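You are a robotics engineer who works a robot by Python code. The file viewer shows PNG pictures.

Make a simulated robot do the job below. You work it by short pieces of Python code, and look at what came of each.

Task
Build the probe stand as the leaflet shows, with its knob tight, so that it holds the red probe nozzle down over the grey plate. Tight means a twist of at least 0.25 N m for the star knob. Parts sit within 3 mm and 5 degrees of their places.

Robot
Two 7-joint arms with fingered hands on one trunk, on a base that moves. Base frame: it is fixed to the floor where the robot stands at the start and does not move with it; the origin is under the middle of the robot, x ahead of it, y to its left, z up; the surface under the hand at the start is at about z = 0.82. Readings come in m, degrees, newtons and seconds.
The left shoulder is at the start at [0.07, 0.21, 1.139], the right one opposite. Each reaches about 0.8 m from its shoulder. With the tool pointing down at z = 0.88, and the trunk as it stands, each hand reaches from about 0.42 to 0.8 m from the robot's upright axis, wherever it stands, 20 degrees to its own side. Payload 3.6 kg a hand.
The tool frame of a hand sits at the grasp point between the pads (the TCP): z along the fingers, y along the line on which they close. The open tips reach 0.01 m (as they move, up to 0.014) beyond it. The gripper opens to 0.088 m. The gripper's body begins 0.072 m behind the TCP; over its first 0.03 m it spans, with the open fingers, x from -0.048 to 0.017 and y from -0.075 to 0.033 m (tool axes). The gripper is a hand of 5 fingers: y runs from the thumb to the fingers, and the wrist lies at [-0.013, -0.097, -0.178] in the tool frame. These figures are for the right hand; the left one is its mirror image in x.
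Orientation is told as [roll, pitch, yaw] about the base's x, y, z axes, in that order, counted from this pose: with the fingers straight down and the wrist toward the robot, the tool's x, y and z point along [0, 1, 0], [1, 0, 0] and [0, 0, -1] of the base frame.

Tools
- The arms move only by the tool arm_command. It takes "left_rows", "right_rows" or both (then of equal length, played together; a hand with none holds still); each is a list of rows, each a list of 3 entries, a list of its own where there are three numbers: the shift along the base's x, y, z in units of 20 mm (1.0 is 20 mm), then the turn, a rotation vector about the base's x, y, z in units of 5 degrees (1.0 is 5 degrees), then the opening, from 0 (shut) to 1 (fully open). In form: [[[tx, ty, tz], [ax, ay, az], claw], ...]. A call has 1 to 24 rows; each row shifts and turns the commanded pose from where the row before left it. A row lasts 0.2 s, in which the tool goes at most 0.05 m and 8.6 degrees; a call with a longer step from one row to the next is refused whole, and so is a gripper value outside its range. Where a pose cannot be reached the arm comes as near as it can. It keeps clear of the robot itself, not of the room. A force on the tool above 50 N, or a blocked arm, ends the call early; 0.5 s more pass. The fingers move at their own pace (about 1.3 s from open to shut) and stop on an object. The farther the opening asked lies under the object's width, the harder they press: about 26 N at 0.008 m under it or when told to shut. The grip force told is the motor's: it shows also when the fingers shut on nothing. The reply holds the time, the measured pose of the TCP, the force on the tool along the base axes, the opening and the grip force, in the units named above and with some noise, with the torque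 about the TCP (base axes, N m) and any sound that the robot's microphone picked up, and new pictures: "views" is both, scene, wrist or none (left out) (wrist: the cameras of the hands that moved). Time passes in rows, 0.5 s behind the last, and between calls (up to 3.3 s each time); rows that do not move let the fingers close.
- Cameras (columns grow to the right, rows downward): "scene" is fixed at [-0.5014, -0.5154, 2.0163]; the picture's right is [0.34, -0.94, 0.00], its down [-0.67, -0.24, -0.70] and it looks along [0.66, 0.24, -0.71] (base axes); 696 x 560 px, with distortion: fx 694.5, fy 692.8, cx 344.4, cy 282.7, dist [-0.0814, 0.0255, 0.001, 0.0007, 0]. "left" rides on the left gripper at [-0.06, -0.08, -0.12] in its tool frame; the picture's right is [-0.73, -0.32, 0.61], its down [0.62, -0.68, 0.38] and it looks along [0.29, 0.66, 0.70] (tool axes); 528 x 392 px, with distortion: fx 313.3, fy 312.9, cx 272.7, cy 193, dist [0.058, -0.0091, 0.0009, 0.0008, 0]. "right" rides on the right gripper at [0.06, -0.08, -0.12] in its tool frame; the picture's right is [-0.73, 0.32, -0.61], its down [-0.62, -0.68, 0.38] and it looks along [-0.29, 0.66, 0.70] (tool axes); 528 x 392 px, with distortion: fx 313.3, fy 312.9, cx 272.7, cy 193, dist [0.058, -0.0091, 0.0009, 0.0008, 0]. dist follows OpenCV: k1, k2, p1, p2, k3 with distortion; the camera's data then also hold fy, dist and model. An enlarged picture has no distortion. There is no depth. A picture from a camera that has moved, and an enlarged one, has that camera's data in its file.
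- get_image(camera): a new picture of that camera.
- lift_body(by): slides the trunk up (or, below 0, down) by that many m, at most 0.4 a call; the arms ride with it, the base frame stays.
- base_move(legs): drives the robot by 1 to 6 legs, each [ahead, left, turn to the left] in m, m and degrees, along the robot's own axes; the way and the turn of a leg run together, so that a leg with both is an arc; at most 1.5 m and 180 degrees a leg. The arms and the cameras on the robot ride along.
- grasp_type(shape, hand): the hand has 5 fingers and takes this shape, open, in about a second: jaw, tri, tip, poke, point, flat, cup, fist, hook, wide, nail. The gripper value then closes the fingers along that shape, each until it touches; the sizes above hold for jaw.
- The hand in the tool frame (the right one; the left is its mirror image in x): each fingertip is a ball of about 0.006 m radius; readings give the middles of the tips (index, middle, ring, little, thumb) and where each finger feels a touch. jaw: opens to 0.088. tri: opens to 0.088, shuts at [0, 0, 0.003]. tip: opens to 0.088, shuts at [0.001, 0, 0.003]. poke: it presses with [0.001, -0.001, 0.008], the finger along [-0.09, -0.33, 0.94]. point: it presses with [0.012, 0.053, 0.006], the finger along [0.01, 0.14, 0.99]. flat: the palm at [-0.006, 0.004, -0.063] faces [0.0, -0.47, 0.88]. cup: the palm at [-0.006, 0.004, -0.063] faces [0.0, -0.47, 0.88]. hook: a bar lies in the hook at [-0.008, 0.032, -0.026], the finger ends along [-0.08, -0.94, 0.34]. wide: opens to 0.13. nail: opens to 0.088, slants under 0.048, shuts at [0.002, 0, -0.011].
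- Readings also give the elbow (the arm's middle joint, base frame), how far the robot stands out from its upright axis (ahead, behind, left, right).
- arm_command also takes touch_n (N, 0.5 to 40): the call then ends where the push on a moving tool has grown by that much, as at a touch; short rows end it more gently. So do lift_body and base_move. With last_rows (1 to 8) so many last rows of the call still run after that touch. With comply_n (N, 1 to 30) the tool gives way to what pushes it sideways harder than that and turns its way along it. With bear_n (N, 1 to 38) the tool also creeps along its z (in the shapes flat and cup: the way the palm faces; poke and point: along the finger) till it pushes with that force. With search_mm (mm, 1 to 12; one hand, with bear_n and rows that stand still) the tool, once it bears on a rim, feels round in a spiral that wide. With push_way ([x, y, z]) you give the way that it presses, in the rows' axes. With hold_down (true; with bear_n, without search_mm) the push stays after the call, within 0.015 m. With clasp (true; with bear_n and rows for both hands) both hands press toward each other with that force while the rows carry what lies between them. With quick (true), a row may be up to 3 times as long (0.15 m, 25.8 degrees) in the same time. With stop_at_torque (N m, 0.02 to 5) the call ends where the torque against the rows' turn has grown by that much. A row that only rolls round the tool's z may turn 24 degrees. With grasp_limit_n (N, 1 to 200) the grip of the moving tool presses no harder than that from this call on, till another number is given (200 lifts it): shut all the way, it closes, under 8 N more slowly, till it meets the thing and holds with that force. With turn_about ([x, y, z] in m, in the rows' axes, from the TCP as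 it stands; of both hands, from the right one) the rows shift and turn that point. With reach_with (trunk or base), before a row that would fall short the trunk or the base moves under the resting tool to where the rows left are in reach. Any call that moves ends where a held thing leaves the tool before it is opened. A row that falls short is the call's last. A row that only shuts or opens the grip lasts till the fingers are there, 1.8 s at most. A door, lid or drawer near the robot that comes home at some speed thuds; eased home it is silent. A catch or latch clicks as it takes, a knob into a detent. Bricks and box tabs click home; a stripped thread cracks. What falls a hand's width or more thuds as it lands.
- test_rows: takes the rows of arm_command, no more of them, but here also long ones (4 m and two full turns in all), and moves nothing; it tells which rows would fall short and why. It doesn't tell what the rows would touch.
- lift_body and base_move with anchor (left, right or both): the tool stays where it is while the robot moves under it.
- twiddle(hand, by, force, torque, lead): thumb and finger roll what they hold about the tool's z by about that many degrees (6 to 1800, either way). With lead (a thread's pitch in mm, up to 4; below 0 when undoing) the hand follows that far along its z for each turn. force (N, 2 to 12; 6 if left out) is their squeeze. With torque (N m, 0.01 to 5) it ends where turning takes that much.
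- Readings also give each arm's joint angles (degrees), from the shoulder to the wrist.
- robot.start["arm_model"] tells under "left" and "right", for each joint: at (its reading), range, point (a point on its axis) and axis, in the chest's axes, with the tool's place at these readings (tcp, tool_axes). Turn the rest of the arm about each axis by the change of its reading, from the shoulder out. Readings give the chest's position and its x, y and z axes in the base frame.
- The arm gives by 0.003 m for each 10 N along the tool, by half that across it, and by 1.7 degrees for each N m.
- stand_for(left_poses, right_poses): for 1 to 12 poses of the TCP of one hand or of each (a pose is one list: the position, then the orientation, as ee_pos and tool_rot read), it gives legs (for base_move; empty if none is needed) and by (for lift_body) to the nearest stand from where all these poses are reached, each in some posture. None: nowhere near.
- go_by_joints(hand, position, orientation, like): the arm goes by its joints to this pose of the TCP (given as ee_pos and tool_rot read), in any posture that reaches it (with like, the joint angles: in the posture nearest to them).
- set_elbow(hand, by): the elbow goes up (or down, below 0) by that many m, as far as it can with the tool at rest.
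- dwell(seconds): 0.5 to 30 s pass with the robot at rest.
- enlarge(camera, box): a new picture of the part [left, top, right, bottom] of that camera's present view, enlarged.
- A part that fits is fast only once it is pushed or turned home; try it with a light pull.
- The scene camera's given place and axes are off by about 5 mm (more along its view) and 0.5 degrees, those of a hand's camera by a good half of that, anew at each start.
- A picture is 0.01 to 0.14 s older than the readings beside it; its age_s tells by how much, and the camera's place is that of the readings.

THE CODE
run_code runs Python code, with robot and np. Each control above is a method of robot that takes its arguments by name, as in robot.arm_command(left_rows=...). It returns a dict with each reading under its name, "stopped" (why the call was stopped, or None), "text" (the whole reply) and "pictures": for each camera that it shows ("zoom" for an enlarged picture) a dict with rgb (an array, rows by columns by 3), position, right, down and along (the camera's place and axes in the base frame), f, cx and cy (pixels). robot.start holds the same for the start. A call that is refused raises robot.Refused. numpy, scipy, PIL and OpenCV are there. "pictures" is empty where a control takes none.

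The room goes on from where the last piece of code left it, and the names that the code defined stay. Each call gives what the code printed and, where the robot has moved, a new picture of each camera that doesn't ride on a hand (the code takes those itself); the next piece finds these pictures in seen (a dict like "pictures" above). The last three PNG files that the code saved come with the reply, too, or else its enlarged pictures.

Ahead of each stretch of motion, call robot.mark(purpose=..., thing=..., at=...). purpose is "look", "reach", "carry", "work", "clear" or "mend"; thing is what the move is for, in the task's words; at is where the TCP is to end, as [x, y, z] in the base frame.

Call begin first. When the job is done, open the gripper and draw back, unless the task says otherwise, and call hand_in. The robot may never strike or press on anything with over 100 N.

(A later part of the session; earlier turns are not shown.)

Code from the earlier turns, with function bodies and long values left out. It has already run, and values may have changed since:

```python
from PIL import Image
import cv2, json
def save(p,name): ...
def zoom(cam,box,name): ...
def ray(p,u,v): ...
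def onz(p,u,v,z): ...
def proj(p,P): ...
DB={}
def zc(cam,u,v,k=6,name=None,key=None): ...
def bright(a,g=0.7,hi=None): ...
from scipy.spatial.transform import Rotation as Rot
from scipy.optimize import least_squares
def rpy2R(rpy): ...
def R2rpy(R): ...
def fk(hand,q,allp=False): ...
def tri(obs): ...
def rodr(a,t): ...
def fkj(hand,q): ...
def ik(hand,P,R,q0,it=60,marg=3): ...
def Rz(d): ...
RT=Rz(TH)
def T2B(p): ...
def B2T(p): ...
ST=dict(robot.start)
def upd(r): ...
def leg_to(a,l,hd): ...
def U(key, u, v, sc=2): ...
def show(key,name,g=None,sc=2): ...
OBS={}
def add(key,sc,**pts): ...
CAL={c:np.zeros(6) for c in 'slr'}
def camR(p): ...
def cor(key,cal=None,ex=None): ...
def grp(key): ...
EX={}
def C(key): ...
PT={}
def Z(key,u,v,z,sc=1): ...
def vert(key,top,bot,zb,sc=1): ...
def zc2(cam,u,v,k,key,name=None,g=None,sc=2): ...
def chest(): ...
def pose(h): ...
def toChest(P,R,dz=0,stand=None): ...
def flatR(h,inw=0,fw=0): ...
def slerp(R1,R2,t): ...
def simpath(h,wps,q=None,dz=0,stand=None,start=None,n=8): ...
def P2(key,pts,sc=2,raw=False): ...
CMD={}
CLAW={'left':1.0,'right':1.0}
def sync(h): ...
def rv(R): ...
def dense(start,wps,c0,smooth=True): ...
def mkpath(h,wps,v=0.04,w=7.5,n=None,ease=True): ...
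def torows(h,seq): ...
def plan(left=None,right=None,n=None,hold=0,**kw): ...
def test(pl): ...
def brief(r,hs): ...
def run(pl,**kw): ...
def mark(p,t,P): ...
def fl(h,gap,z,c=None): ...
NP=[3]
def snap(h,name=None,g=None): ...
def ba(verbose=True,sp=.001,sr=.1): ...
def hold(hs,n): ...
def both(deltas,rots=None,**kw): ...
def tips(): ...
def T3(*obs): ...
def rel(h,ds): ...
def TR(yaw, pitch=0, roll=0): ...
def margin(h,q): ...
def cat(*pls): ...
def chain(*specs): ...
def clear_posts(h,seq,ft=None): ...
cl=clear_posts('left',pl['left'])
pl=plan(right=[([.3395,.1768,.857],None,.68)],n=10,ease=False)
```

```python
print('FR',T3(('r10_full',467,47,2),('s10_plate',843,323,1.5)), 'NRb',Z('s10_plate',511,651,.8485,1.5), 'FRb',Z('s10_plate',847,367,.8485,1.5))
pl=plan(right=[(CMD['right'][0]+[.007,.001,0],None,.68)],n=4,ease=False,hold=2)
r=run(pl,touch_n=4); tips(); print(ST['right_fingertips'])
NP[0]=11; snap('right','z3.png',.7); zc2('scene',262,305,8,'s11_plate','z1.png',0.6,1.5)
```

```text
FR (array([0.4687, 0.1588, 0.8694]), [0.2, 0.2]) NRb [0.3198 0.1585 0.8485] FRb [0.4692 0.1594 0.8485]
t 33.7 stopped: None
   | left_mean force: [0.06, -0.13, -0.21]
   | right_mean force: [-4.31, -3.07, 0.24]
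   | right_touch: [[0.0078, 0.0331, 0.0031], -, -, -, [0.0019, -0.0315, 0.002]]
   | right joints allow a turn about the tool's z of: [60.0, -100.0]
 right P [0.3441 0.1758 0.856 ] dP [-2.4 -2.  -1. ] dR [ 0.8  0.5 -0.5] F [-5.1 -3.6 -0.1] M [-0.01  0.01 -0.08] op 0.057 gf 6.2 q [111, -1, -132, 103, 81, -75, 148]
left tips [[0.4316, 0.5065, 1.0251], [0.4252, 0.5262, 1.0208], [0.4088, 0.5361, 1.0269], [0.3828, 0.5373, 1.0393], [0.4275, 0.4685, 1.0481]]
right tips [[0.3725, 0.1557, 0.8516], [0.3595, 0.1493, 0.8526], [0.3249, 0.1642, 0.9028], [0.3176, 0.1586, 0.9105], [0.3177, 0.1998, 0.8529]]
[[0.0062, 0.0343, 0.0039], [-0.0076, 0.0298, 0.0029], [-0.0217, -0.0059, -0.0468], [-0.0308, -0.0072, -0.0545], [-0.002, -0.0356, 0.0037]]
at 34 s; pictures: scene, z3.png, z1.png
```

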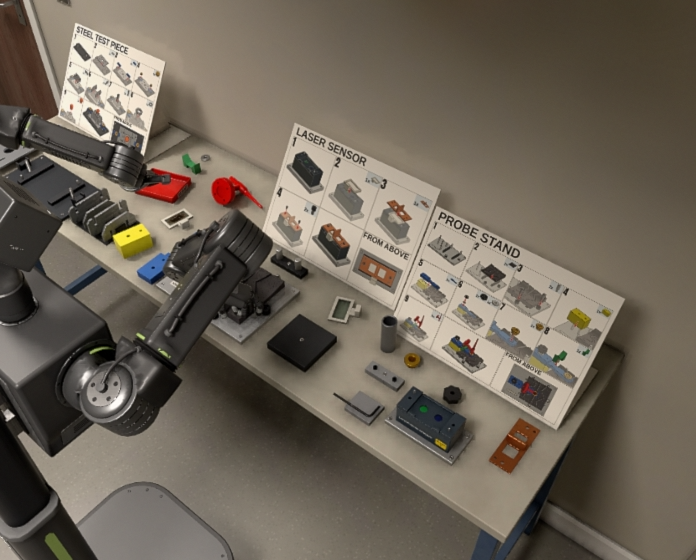

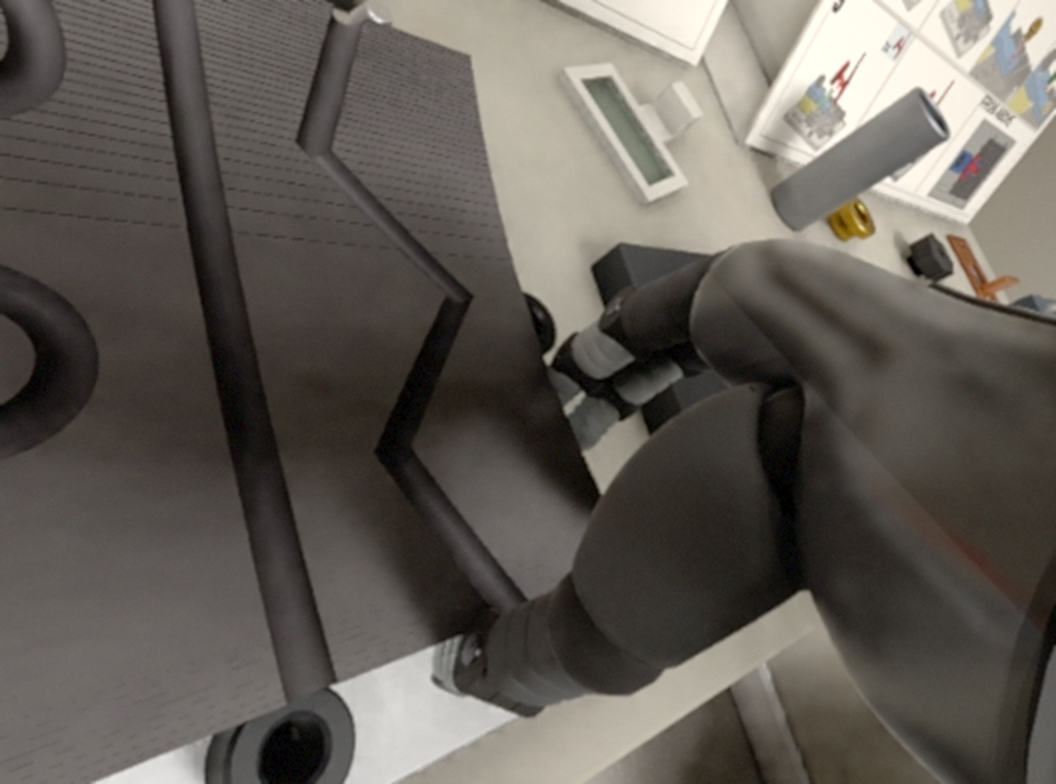

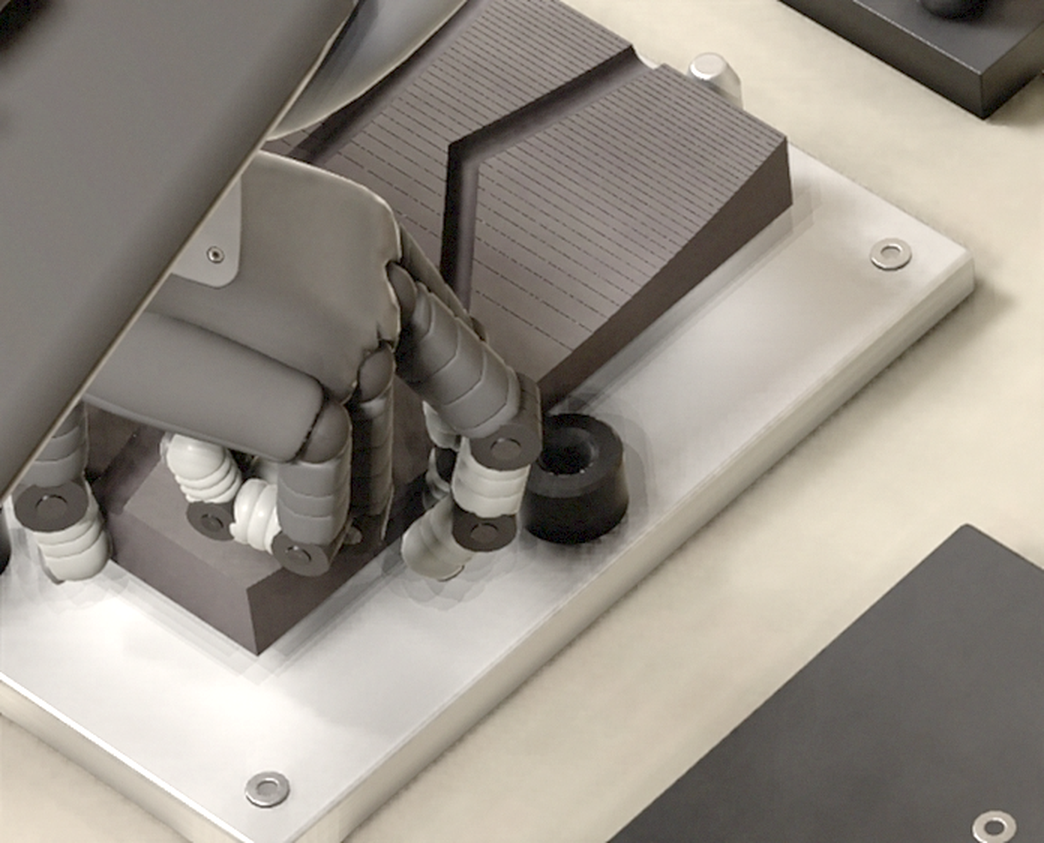

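```python
print('FR',Z('s11_plate',785,139,.8685,1.5),'NR',Z('s11_plate',247,590,.8685,1.5),'NRb',Z('s11_plate',257,654,.8485,1.5),'sNR',Z('s11_plate',267,789,.834,1.5))
for dz in (0,.08):
    simpath('right',[([.40,.16,.95],TR(-20)),([.547,.184,.92],TR(10)),([.547,.184,.86],TR(10)),([.398,.149,.90],TR(10)),([.398,.149,.87],TR(10)),([.546,.242,.92],TR(20)),([.546,.242,.86],TR(20)),([.314,.232,.90],TR(20)),([.314,.232,.87],TR(20))],dz=dz)
```

```text
FR [0.4722 0.1582 0.8685] NR [0.3233 0.1573 0.8685] NRb [0.3242 0.1587 0.8485] sNR [0.3096 0.1438 0.834 ]
right [0.4  0.16 0.95] err 0.0 0.0 [ 123.   11. -130.  106.   77.  -64.  116.]
right [0.547 0.184 0.92 ] err 0.2 0.0 [ 104.    8. -126.   64.   87.  -41.   56.]
right [0.547 0.184 0.86 ] err 0.1 0.1 [  98.    5. -129.   61.   82.  -36.   60.]
right [0.398 0.149 0.9  ] err 0.1 0.0 [ 116.   21. -133.  111.   56.  -46.   98.]
right [0.398 0.149 0.87 ] err 0.1 0.1 [ 112.   21. -134.  109.   51.  -46.  101.]
right [0.546 0.242 0.92 ] err 0.2 0.0 [ 101.    0. -124.   55.   95.  -39.   41.]
right [0.546 0.242 0.86 ] err 0.1 0.1 [  95.   -2. -127.   51.   92.  -34.   43.]
right [0.314 0.232 0.9  ] err 0.1 0.0 [ 119.    9. -130.  120.   52.  -50.  110.]
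right [0.314 0.232 0.87 ] err 0.1 0.1 [ 114.    8. -132.  118.   47.  -51.  113.]
right [0.4  0.16 0.95] err 0.1 0.0 [ 115.    5. -138.  103.   68.  -58.  126.]
right [0.547 0.184 0.92 ] err 0.2 0.1 [  98.    3. -136.   59.   86.  -31.   62.]
right [0.547 0.184 0.86 ] err 0.2 0.0 [  89.   -0. -137.   50.   83.  -28.   62.]
right [0.398 0.149 0.9  ] err 0.2 0.0 [ 107.   16. -140.  105.   43.  -43.  110.]
right [0.398 0.149 0.87 ] err 0.1 0.1 [ 102.   15. -140.  102.   38.  -43.  112.]
right [0.546 0.242 0.92 ] err 0.2 0.1 [  94.   -4. -134.   49.   98.  -29.   43.]
right [0.546 0.242 0.86 ] err 0.2 0.1 [  84.   -8. -135.   38.   98.  -27.   38.]
right [0.314 0.232 0.9  ] err 0.1 0.0 [ 108.    4. -137.  115.   39.  -50.  120.]
right [0.314 0.232 0.87 ] err 0.1 0.0 [ 103.    3. -138.  111.   35.  -50.  122.]
at 34 s; pictures: none, as the robot has not moved
```

```python
p0=CMD['right'][0].copy()
mark('clear','grey plate',p0+[-.009,-.008,.04])
pl=chain(dict(fn=lambda:{'right':[(p0+[-.006,-.005,0],CMD['right'][1],.78),(p0+[-.010,-.009,.004],CMD['right'][1],.8),(p0+[-.010,-.009,.025],CMD['right'][1],.8)]}),
         dict(right=[([.37,.17,.925],TR(-30),.65),([.52,.182,.925],TR(10),.45),([.547,.1836,.895],TR(15),.41)],ease=False))
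print(len(pl['right']))
mark('reach','stop pin',[.547,.1836,.86])
r=run(pl); print(ST['right_fingertips'])
NP[0]=12; snap('right','z3.png',.7); zc2('scene',262,285,6,'s12_plate','z1.png',0.6,1.5)
```

```text
12
t 36.7 stopped: None
   | right joints allow a turn about the tool's z of: [60.0, -50.0]
 right P [0.5484 0.1827 0.8937] dP [ 1.4 -0.9 -1.3] dR [-0.3  1.  -0.5] F [-0.4  0.3 -0.2] M [0.02 0.02 0.01] op 0.0354 gf 0.0 q [98, 10, -118, 63, 82, -42, 49]
[[0.0079, 0.0234, 0.0035], [-0.0068, 0.0235, 0.0037], [-0.0209, -0.0061, -0.0472], [-0.0307, -0.0075, -0.0521], [0.0009, -0.0229, 0.0027]]
at 37 s; pictures: scene, z3.png, z1.png
```

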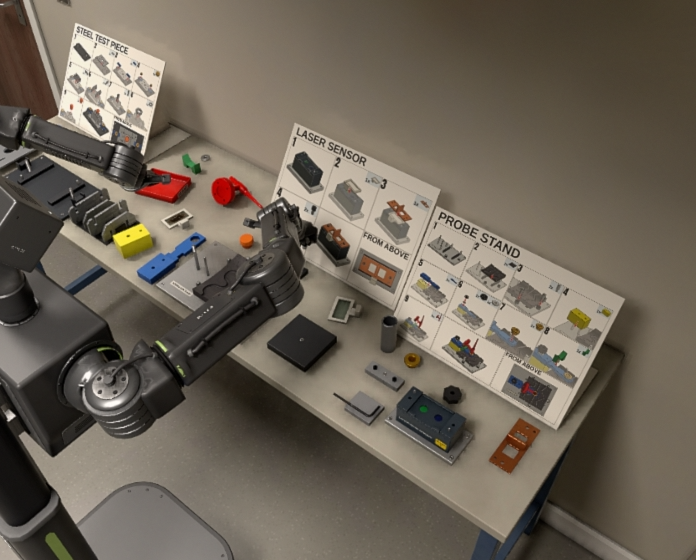

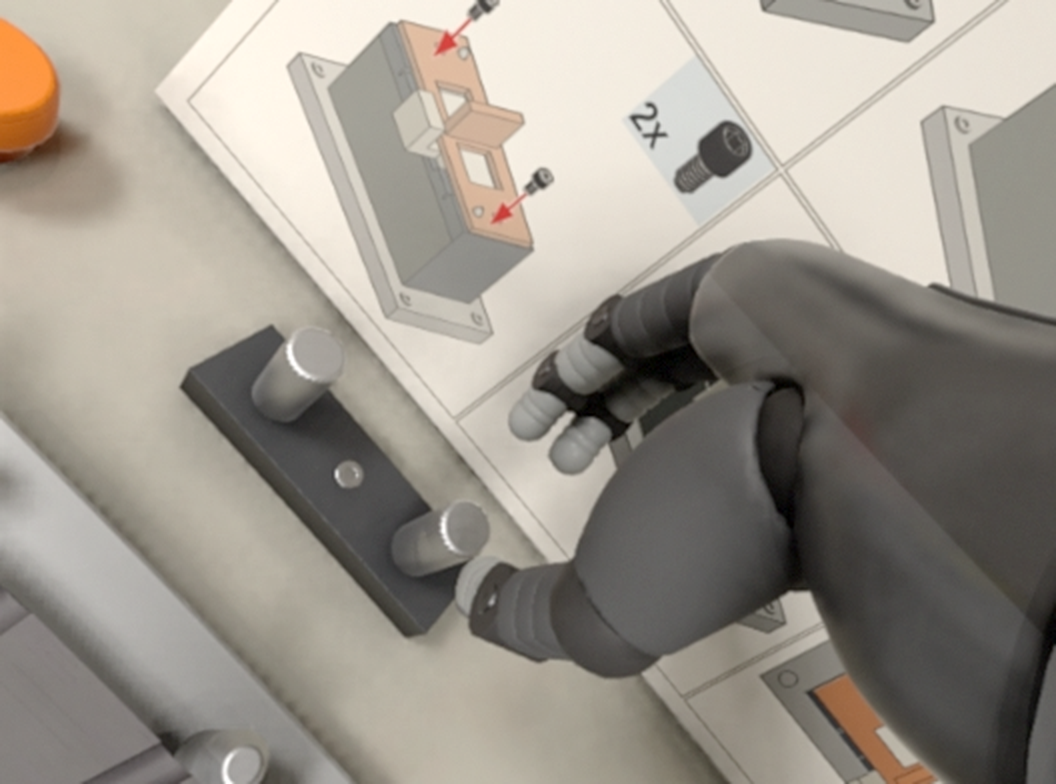

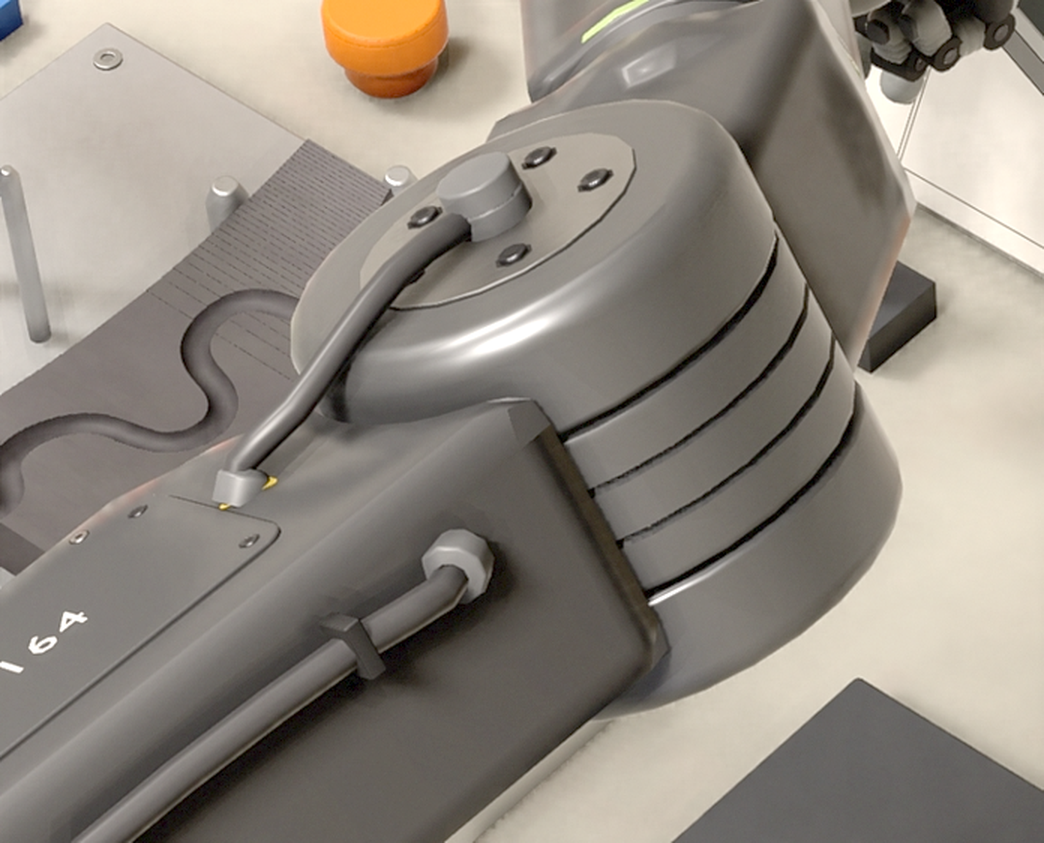

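```python
def axes(r,d,a):
    u,s,vt=np.linalg.svd(np.array([r,d,a],float).T); return u@vt
p=DB['r12_full']; Rt=rpy2R(ST['right_tool_rot']); print((Rt.T@camR(p)).T, Rt.T@(p['position']-np.array(ST['right_ee_pos'])))
p=DB['R0']; Rt=rpy2R(robot.start['right_tool_rot']); print((Rt.T@camR(p)).T)
CT={'right':(np.array([.06,-.08,-.12]),(Rt.T@camR(p)))}
p=DB['L0']; Rt=rpy2R(robot.start['left_tool_rot']); CT['left']=(np.array([-.06,-.08,-.12]),Rt.T@camR(p)); print(CT['left'][1].T)
def toolcam(key):
    h='left' if key[0] in 'lL' else 'right'; q=dict(DB[key]); pos,R=CT[h]; c=CAL[h[0]]
    pos=pos+R@c[:3]; R=R@Rot.from_rotvec(c[3:]).as_matrix(); q.update(position=pos,right=R[:,0],down=R[:,1],along=R[:,2]); return q
def draw(key,name,curves=(),tcurves=(),g=.7,sc=2,pts=(),cam=None):
    a=bright(DB[key]['rgb'],g) if g else DB[key]['rgb']; a=cv2.resize(a,None,fx=sc,fy=sc,interpolation=cv2.INTER_LANCZOS4).copy()
    for cv_,p,col in [(T2Bm(c),cam or C(key),(0,255,0)) for c in curves]+[(c,toolcam(key),(255,0,255)) for c in tcurves]:
        uv=((proj(p,cv_)+.5)*sc-.5)
        if len(uv)==1: cv2.drawMarker(a,tuple(int(round(x)) for x in uv[0]),col,cv2.MARKER_CROSS,12,1)
        else: cv2.polylines(a,[(uv*16).round().astype(np.int32)],False,col,1,cv2.LINE_AA,4)
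    Image.fromarray(a).save(name)
def T2Bm(c): return np.atleast_2d(np.array(c,float))@RT.T
def circ(c,r,n=(0,0,1)):
    n=np.array(n,float); n/=np.linalg.norm(n); u=np.cross(n,[1,0,0] if abs(n[0])<.9 else [0,1,0]); u/=np.linalg.norm(u); v=np.cross(n,u)
    t=np.linspace(0,2*np.pi,49)[:,None]; return np.array(c)+r*(np.cos(t)*u+np.sin(t)*v)
def balls(key,h,idx=(0,1,4)):
    o=toolcam(key)['position']; return [circ(ST[h+'_fingertips'][i],.006,np.array(ST[h+'_fingertips'][i])-o) for i in idx]
zc2('right',205,240,2.2,'r12_a')
draw('r12_a','z1.png',[circ(B2T(PT[n]),.007) for n in('pinA','pinB')]+[[B2T(PT[n])] for n in('hs','hNL','hNR','lfM')],balls('r12_a','right'))
```

```text
[[-0.7263  0.3239 -0.6063]
 [-0.6238 -0.6812  0.3833]
 [-0.2889  0.6566  0.6967]] [ 0.0604 -0.0807 -0.1214]
[[-0.7276  0.3212 -0.6061]
 [-0.6209 -0.684   0.3829]
 [-0.2917  0.6549  0.6971]]
[[-0.7253 -0.3231  0.6079]
 [ 0.6246 -0.6801  0.3838]
 [ 0.2895  0.6581  0.6951]]
at 37 s; pictures: z1.png
```

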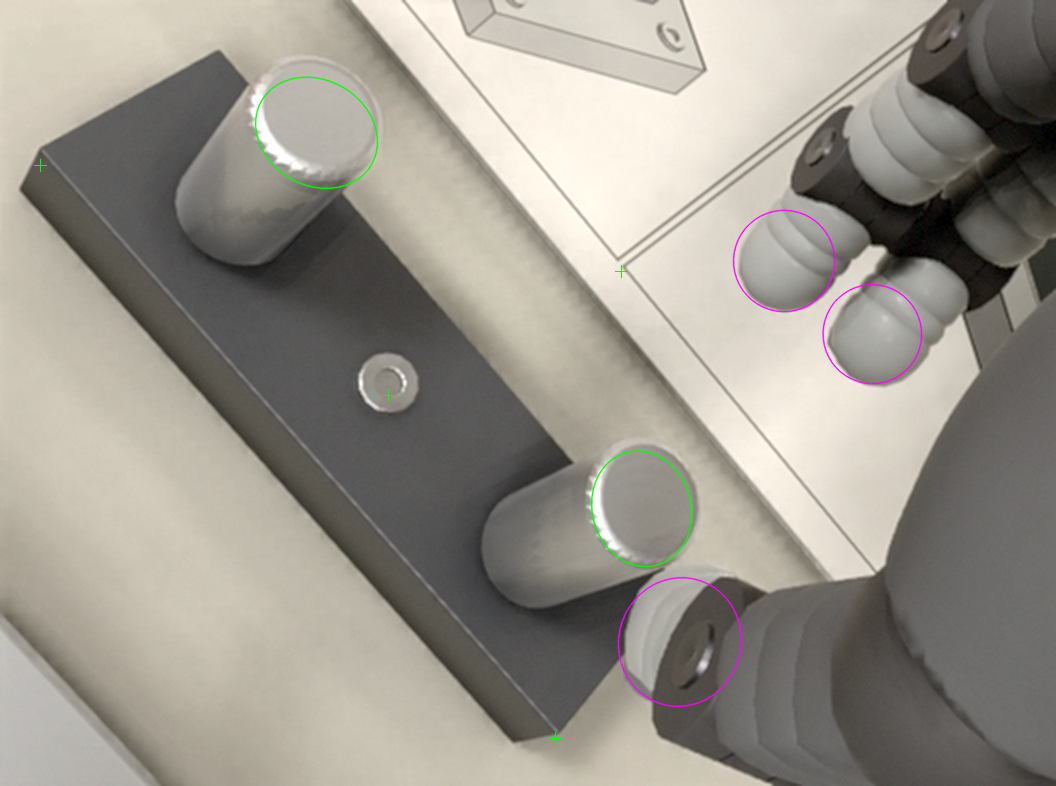

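```python
Rr=axes((-0.7265,0.3226,-0.6066),(-0.6232,-0.6818,0.3833),(-0.290,0.6565,0.696)); CT['right']=(CT['right'][0],Rr)
CT['left']=(CT['left'][0],axes((-0.7265,-0.3226,0.6066),(0.6232,-0.6818,0.3833),(0.290,0.6565,0.696)))
def loc(g,sp=.0012,sr=.1,px=.8):
    ob=[(k,n,np.array(uv)) for n in OBS if n in PT for k,uv in OBS[n].items() if grp(k)==g]
    def f(e): return np.concatenate([(proj(cor(k,ex=e),PT[n])[0]-uv)/(px*max(1,DB[k]['f']*.00015/np.linalg.norm(PT[n]-DB[k]['position']))) for k,n,uv in ob]+[e/np.r_[[sp]*3,[np.radians(sr)]*3]])
    s=least_squares(f,np.zeros(6),x_scale=1e-3,loss='soft_l1',f_scale=2); EX[g]=s.x
    print(g,'shift',(B2T(s.x[:3])*1000).round(1),np.degrees(s.x[3:]).round(2),{n:round(float(np.linalg.norm(proj(C(k),PT[n])[0]-uv)),1) for k,n,uv in ob})
    return tpose(ob[0][0])
def tpose(key):
    w=C(key); t=toolcam(key); R=camR(w)@camR(t).T; P=w['position']-R@t['position']
    return B2T(P),RT.T@R
add('r12_a',2,pinA=(318,118),pinB=(647,502),hs=(388,382),hNL=(41,149),hNR=(556,735),lfM=(621,263))
P,R=loc('r12'); print(P,rv(R@TR(15).T),pose('right')[0],CMD['right'][0])
CMD['right']=(P,R)
pB=B2T(PT['pinB']); print(pB)
zt=pB[2]-.007+.003
pl=plan(right=[([pB[0],pB[1],.88],TR(15),.38),([pB[0],pB[1],zt],TR(15),.33)],v=.012)
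r=run(pl)
def grip(h,c,lim=None,n=1,**kw):
    CLAW[h]=c
    if lim: kw['grasp_limit_n']=lim
    r=run(hold([h],n),**kw); print(ST[h+'_fingertips']); return r
r=grip('right',0,lim=10)
NP[0]=13; zc2('right',230,250,2.5,'r13_a','z1.png',.7)
```

```text
r12 shift [ 0.1 -0.8 -2.2] [-0.1   0.04  0.12] {'hs': 1.8, 'pinA': 0.3, 'pinB': 1.6, 'lfM': 1.2, 'hNR': 1.1, 'hNL': 2.0}
[0.5478 0.1822 0.8929] [-0.3421  1.0027 -0.3132] [0.5484 0.1827 0.8937] [0.547  0.1836 0.895 ]
[0.5472 0.1836 0.8666]
t 38.2 stopped: None
   | right joints allow a turn about the tool's z of: [60.0, -50.0]
 right P [0.5469 0.1841 0.8632] dP [-0.3  0.5  0.6] dR [ 0.6 -0.   0.2] F [-0.6 -0.3  0.2] M [-0.    0.03  0.02] op 0.0283 gf 0.1 q [95, 10, -119, 63, 78, -38, 52]
t 39.6 stopped: None
   | left_mean force: [-0.03, 0.17, -0.14]
   | right_mean force: [0.03, 0.01, 0.28]
   | right_touch: [[0.0048, 0.0064, 0.0045], [-0.0059, 0.0076, 0.004], -, -, [-0.0003, -0.0074, 0.0034]]
   | right joints allow a turn about the tool's z of: [60.0, -50.0]
 right P [0.5467 0.1851 0.863 ] dP [-0.5  1.5  0.4] dR [ 0.3 -0.2  0.2] F [ 0.7  0.4 -0.5] M [0.   0.   0.01] op 0.0076 gf 7.2 q [95, 10, -120, 63, 77, -38, 52]
[[0.0069, 0.0093, 0.0047], [-0.0072, 0.0112, 0.0037], [-0.0208, -0.0062, -0.0491], [-0.0292, -0.0068, -0.0535], [-0.0002, -0.0109, 0.0029]]
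at 40 s; pictures: scene, z1.png
```

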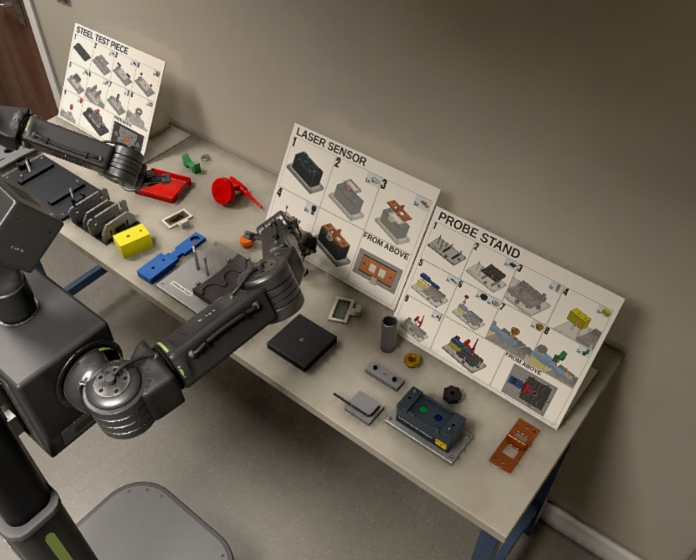

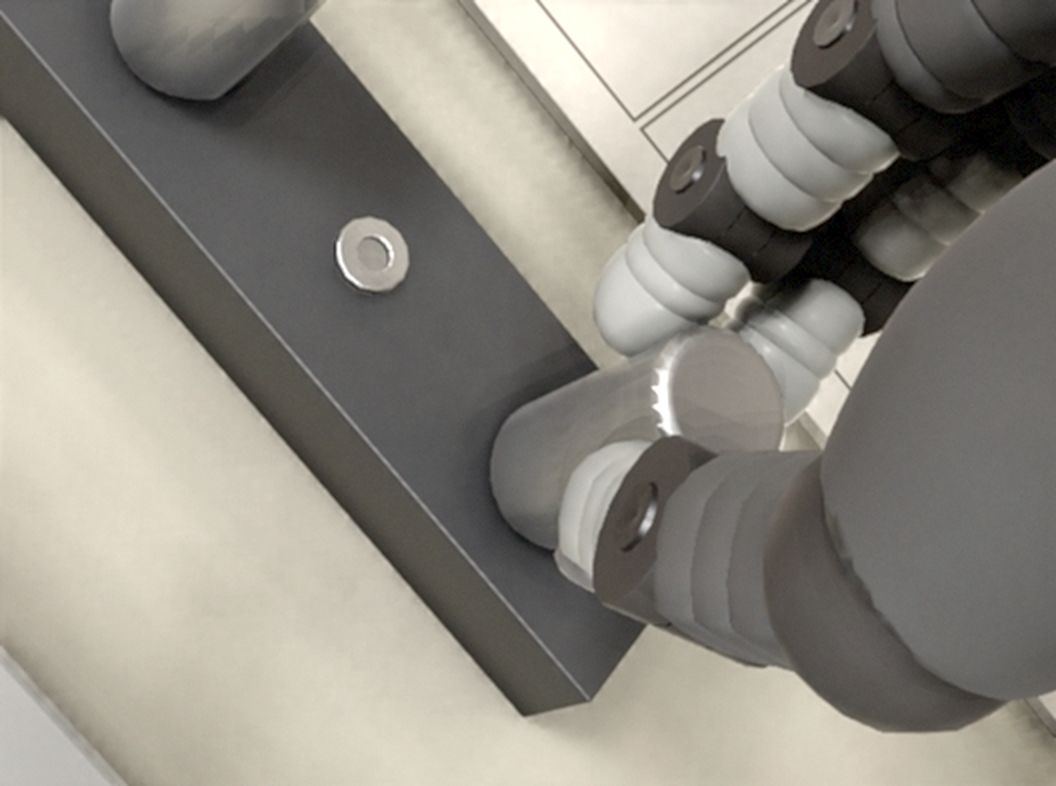

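```python
add('r13_a',2,hs=(372,254),hNR=(591,701),lfM=(637,125))
P,R=loc('r13'); print(P,rv(R@TR(15).T))
pinT=R.T@(B2T(PT['pinB'])-P); axT=R.T@np.array([0,0,-1.]); print(pinT,axT)
bR=B2T(PT['bushR'])
p0=CMD['right'][0].copy()
mark('carry','stop pin',[bR[0],bR[1],.876])
pl=chain(dict(fn=lambda:{'right':rel('right',[[0,0,.003],[0,0,.006],[0,0,.010],[0,0,.016]])}),
   dict(right=[([.52,.172,.922],None),([.44,.148,.922],None),([bR[0],bR[1]-.001,.902],None)],v=.028))
r=run(pl); print(ST['right_fingertips'])
NP[0]=14; zc2('right',215,250,2.5,'r14_a','z1.png',.6); snap('right','z2.png',.7); zc2('scene',265,300,8,'s14_a','z3.png',0.6,1.5)
```

```text
r13 shift [-0.5 -0.6 -1.8] [ 0.01 -0.04 -0.05] {'hs': 1.5, 'lfM': 1.8, 'hNR': 1.8}
[0.5465 0.1828 0.8623] [ 0.2159 -0.1787  0.2079]
[ 0.0006  0.0009 -0.0043] [-0.0028 -0.004   1.    ]
t 42.6 stopped: None
   | right_touch: [[0.0041, 0.0055, 0.0025], [-0.0059, 0.0081, 0.004], -, -, [-0.0001, -0.0064, 0.0031]]
   | right joints allow a turn about the tool's z of: [100.0, -30.0]
 right P [0.3967 0.1469 0.9023] dP [-0.9 -0.7  0.3] dR [ 0.2 -0.4  0.1] F [ 0.2 -0.3 -1. ] M [ 0.    0.02 -0.01] op 0.0072 gf 10.3 q [107, 30, -122, 112, 54, -52, 85]
[[0.0081, 0.0082, 0.0028], [-0.0073, 0.0113, 0.0046], [-0.0207, -0.0038, -0.0546], [-0.031, -0.0045, -0.0596], [-0.0002, -0.0105, 0.0017]]
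at 43 s; pictures: scene, z1.png, z2.png, z3.png
```

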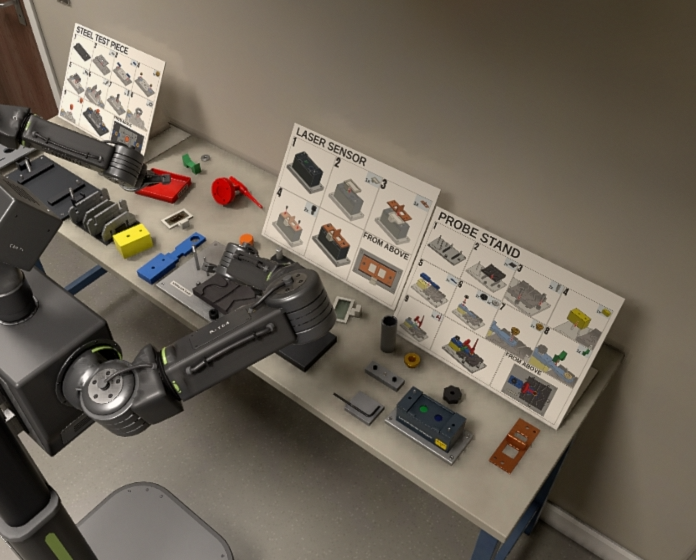

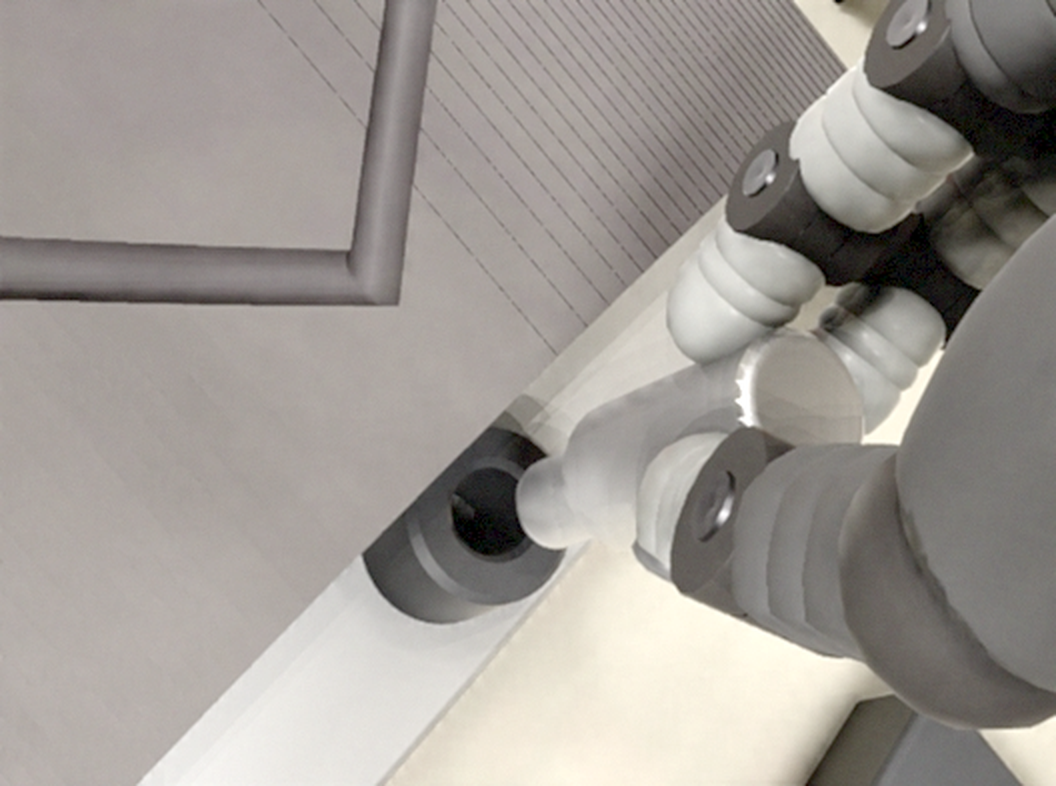

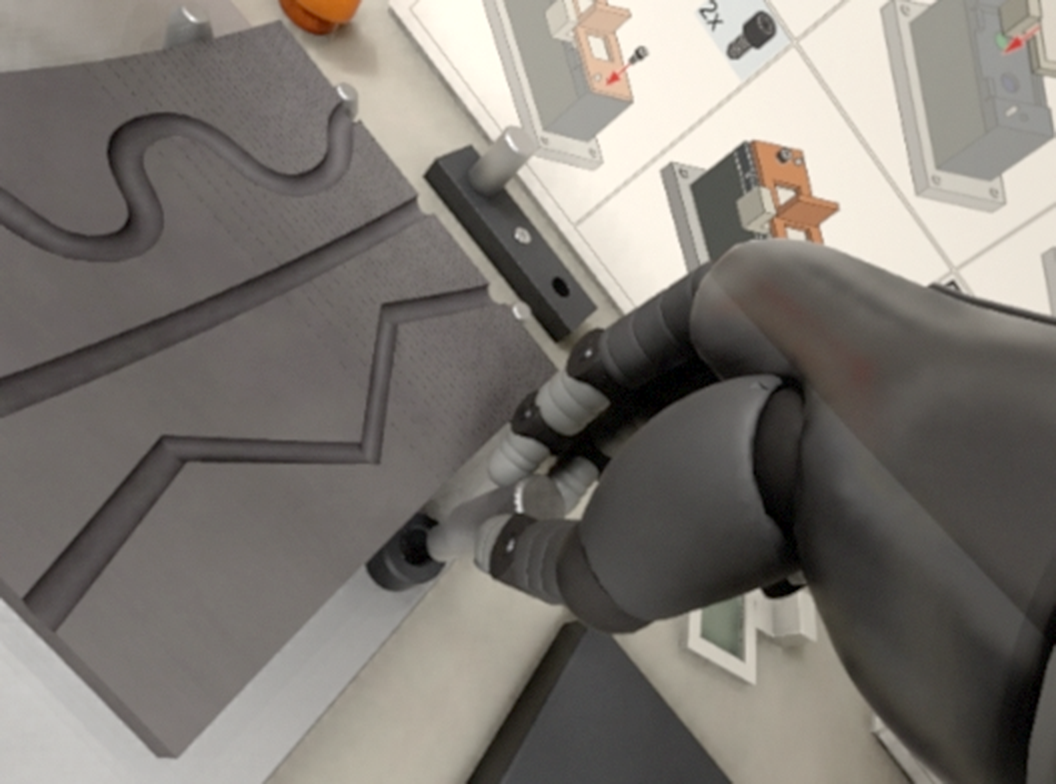

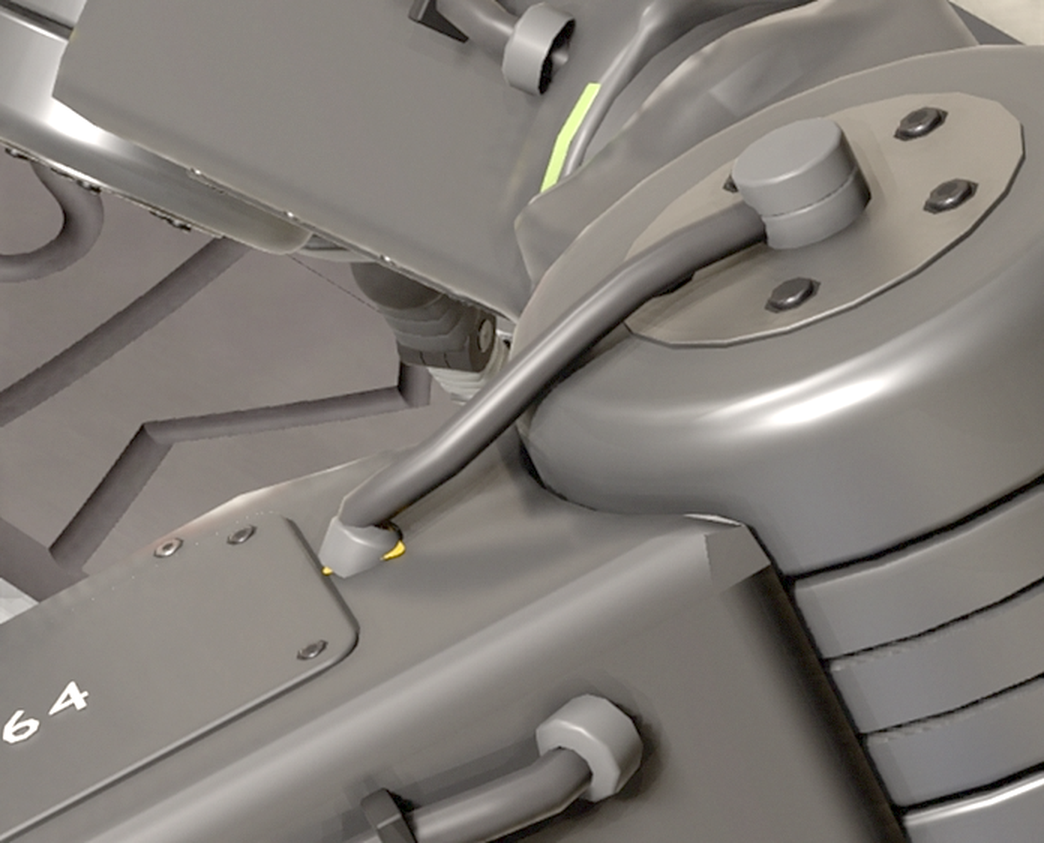

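```python
zc2('right',225,110,2.5,'r14_b')
add('r14_a',2,bushR=(500,514))
add('r14_full',2,pB1=(346,97),pB2=(520,312),hs=(523,236),pinA=(521,141),hNL=(426,175),lfM=(578,224))
P,R=loc('r14'); print(P,rv(R@TR(15).T),CMD['right'][0])
def pinc(top,ax): return [circ(top,.0068,ax),circ(top+.001*ax,.0078,ax),circ(top+.030*ax,.0078,ax),circ(top+.042*ax,.0048,ax)]
zc2('right',235,260,4,'r14_c')
draw('r14_c','z1.png',[circ(bR,.0062),circ(bR,.0095),circ(bR-[0,0,.001],.005)],pinc(pinT,axT),g=.6)
show('r14_c','z2.png',.8)
```

```text
r14 shift [-0.5  0.4 -0.1] [ 0.11 -0.02 -0.26] {'pB1': 1.9, 'bushR': 1.1, 'pB2': 1.1, 'hs': 0.7, 'pinA': 0.7, 'lfM': 2.6, 'hNL': 9.1}
[0.3959 0.1475 0.9044] [ 0.3031 -0.2701 -0.0051] [0.3976 0.1476 0.902 ]
at 43 s; pictures: z1.png, z2.png
```

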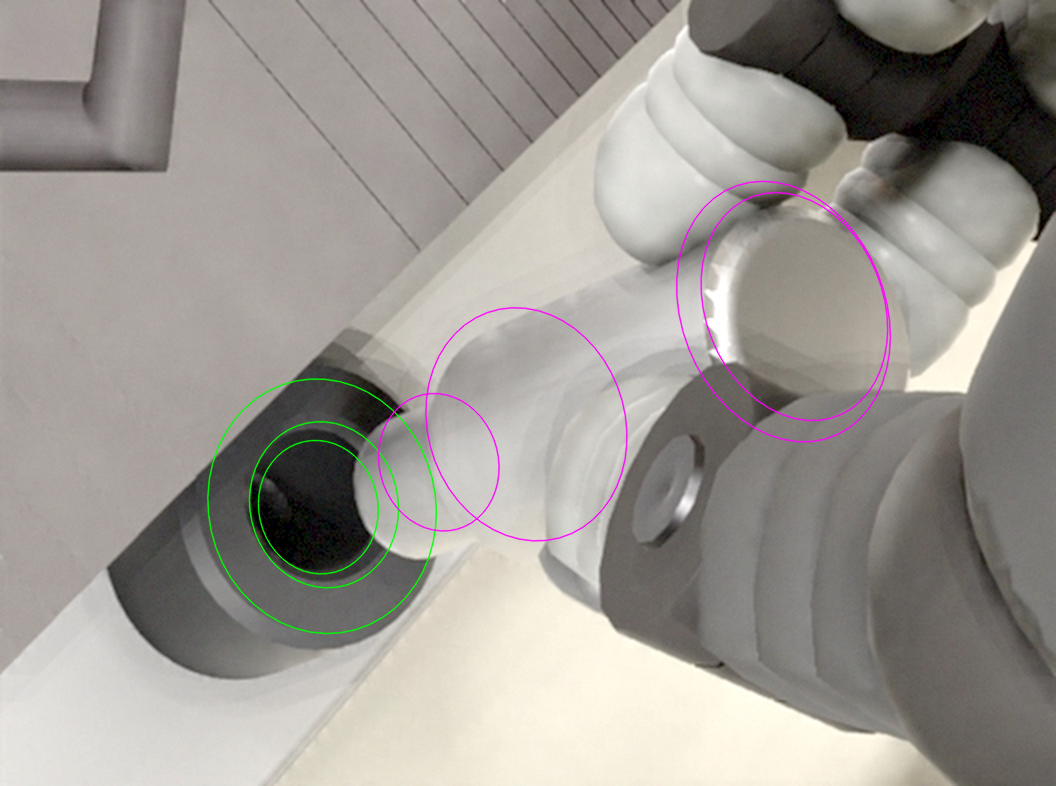

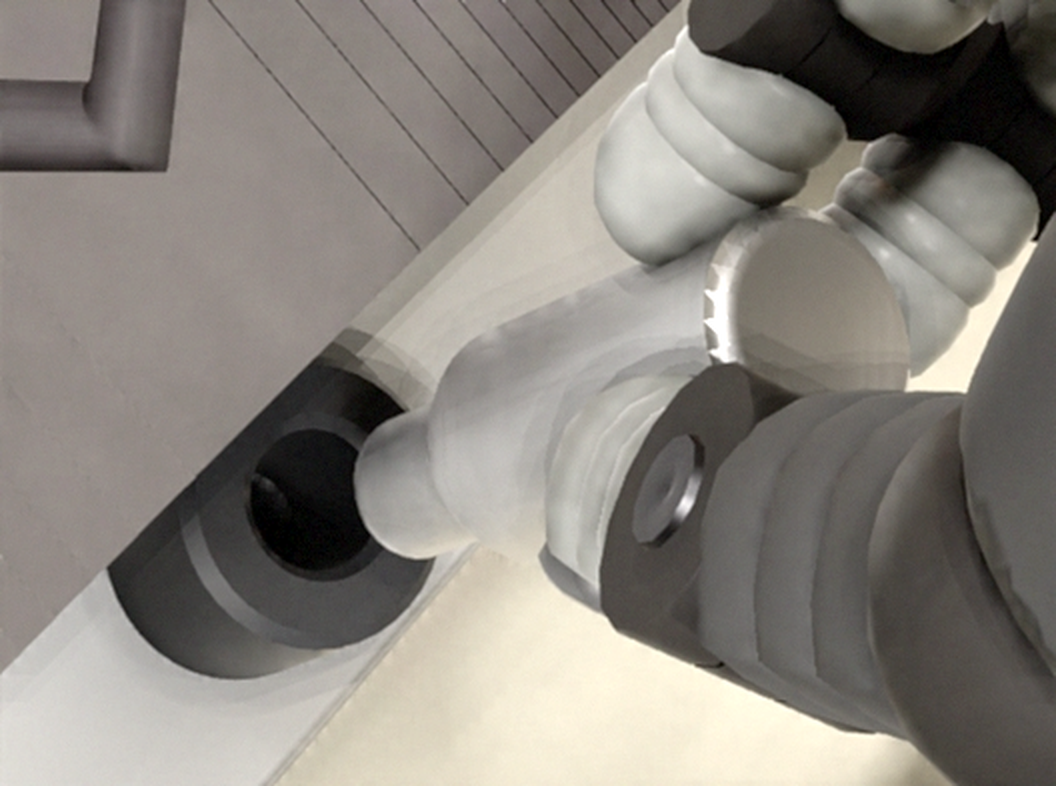

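```python
def curve_res(p,curve,pts,sc=2):
    uv=(proj(p,curve)+.5)*sc-.5; a=uv[:-1]; b=uv[1:]; d=b-a; out=[]
    for q in np.array(pts,float):
        t=np.clip(((q-a)*d).sum(1)/np.maximum((d*d).sum(1),1e-12),0,1); e=q-(a+t[:,None]*d); n=np.linalg.norm(e,axis=1); i=n.argmin()
        out.append(n[i]*np.sign(d[i,0]*e[i,1]-d[i,1]*e[i,0]))
    return np.array(out)
def fitcirc(key,pts,z,c0,r0,sc=2):
    s=least_squares(lambda x:curve_res(C(key),T2Bm(circ([x[0],x[1],z],x[2])),pts,sc),[c0[0],c0[1],r0],x_scale=1e-3); return s.x,s.fun.round(1)
def circum(t):
    t=np.array(t)[:,:2]; return np.linalg.solve(2*(t[1:]-t[0]),(t[1:]**2).sum(1)-(t[0]**2).sum())
def fitpin(key,top,hb,se,x0,fix=None):
    cc=circum([ST['right_fingertips'][i] for i in(0,1,4)]); tc=toolcam(key)
    def un(x):
        ax=np.array([x[3],x[4],1.]); return x[:3],ax/np.linalg.norm(ax)
    def f(x):
        t,ax=un(x); g=t+ax*(.003-t[2])
        r=[curve_res(tc,circ(t+.0005*ax,x[6]-.0004,ax),top)/2,curve_res(tc,circ(t+.030*ax,x[6],ax),hb)/2,curve_res(tc,circ(t+x[5]*ax,x[7],ax),se)/2,(g[:2]-cc)/.0004,x[3:5]/.03,[(x[6]-.0078)/.0003,(x[7]-.0048)/.0002]]
        if fix: r.append([(x[5]-fix)/.0002])
        return np.concatenate(r)
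    s=least_squares(f,x0,x_scale=1e-3); print(s.x,np.abs(s.fun).max()); return (*un(s.x),s.x)
t,ax,xp=fitpin('r14_c',[(704,300),(712,255),(740,222),(790,207),(850,232),(890,285),(908,350)],[(428,420),(437,385),(460,348),(432,475),(450,515),(474,545)],[(356,480),(366,440),(385,420),(370,530),(400,555),(425,558)],[-.0013,.001,-.0045,0,0,.045,.0078,.0048])
c,res=fitcirc('r14_c',[(246,495),(262,450),(310,428),(350,438),(262,550),(310,581),(350,578),(380,552)],bR[2],bR,.006); print(c,res,bR)
print('shank end',P+R@(t+xp[5]*ax),'top',P+R@t)
```

```text
[-0.0018  0.0008 -0.0031  0.0324 -0.0173  0.0446  0.0082  0.0051] 1.665398046388813
[0.3972 0.1488 0.0059] [ 1.2  2.2 -1.7 -1.2 -0.6 -2.4  0.4  2.3] [0.3976 0.1486 0.8484]
shank end [0.3962 0.1474 0.8629] top [0.3971 0.1459 0.9076]
at 43 s; pictures: none, as the robot has not moved
```

```python
def align(a,b):
    a=np.array(a)/np.linalg.norm(a); b=np.array(b)/np.linalg.norm(b); v=np.cross(a,b); return Rot.from_rotvec(v/max(np.linalg.norm(v),1e-12)*np.arctan2(np.linalg.norm(v),a@b)).as_matrix()
CMD['right']=(P,R)
e_t=t+xp[5]*ax; Rn=align(R@ax,[0,0,-1])@R
tgt=lambda z:np.array([c[0],c[1],z])-Rn@e_t
r=run(plan(right=[(tgt(.853),Rn)],n=3,ease=False))
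r=run(plan(right=[(tgt(.832),Rn)],n=8,ease=False),touch_n=3); print(ST['right_fingertips'])
print('end z',(pose('right')[0]+pose('right')[1]@e_t))
NP[0]=15; zc2('right',235,260,3,'r15_a','z1.png',.7)
```

```text
t 43.5 stopped: None
   | right_touch: [[0.0037, 0.0058, 0.0026], [-0.0078, 0.0082, 0.0038], -, -, [-0.0004, -0.0071, 0.002]]
   | right joints allow a turn about the tool's z of: [100.0, -30.0]
 right P [0.395  0.1505 0.8929] dP [-1.   0.2 -1.6] dR [0.  0.1 0.2] F [ 0.  -0.3 -0.5] M [-0.01  0.04 -0.01] op 0.0071 gf 10.0 q [106, 28, -122, 112, 51, -54, 87]
t 45.9 stopped: stopped in row 8 (right hand): the force on the tool changed by as much as was asked; the commanded pose now lies on the row's line, as far along as the tool got
   | right_touch: [[0.0042, 0.006, 0.0029], [-0.0069, 0.0069, 0.003], -, -, [-0.0006, -0.0068, 0.0019]]
   | right joints allow a turn about the tool's z of: [100.0, -30.0]
   | stopped in row 8 (right hand): the force on the tool changed by as much as was asked; the commanded pose now lies on the row's line, as far along as the tool got
 right P [0.3974 0.1514 0.877 ] dP [1.3 1.1 3.5] dR [0.1 0.  0.2] F [-0.4  0.4  0. ] M [ 0.01  0.01 -0.01] op 0.0075 gf 9.4 q [103, 28, -122, 110, 48, -54, 88]
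[[0.0081, 0.0082, 0.0028], [-0.0083, 0.0099, 0.0034], [-0.0207, -0.0029, -0.0549], [-0.031, -0.0045, -0.0596], [-0.0002, -0.0105, 0.0017]]
end z [0.3985 0.15   0.8355]
at 46 s; pictures: scene, z1.png
```

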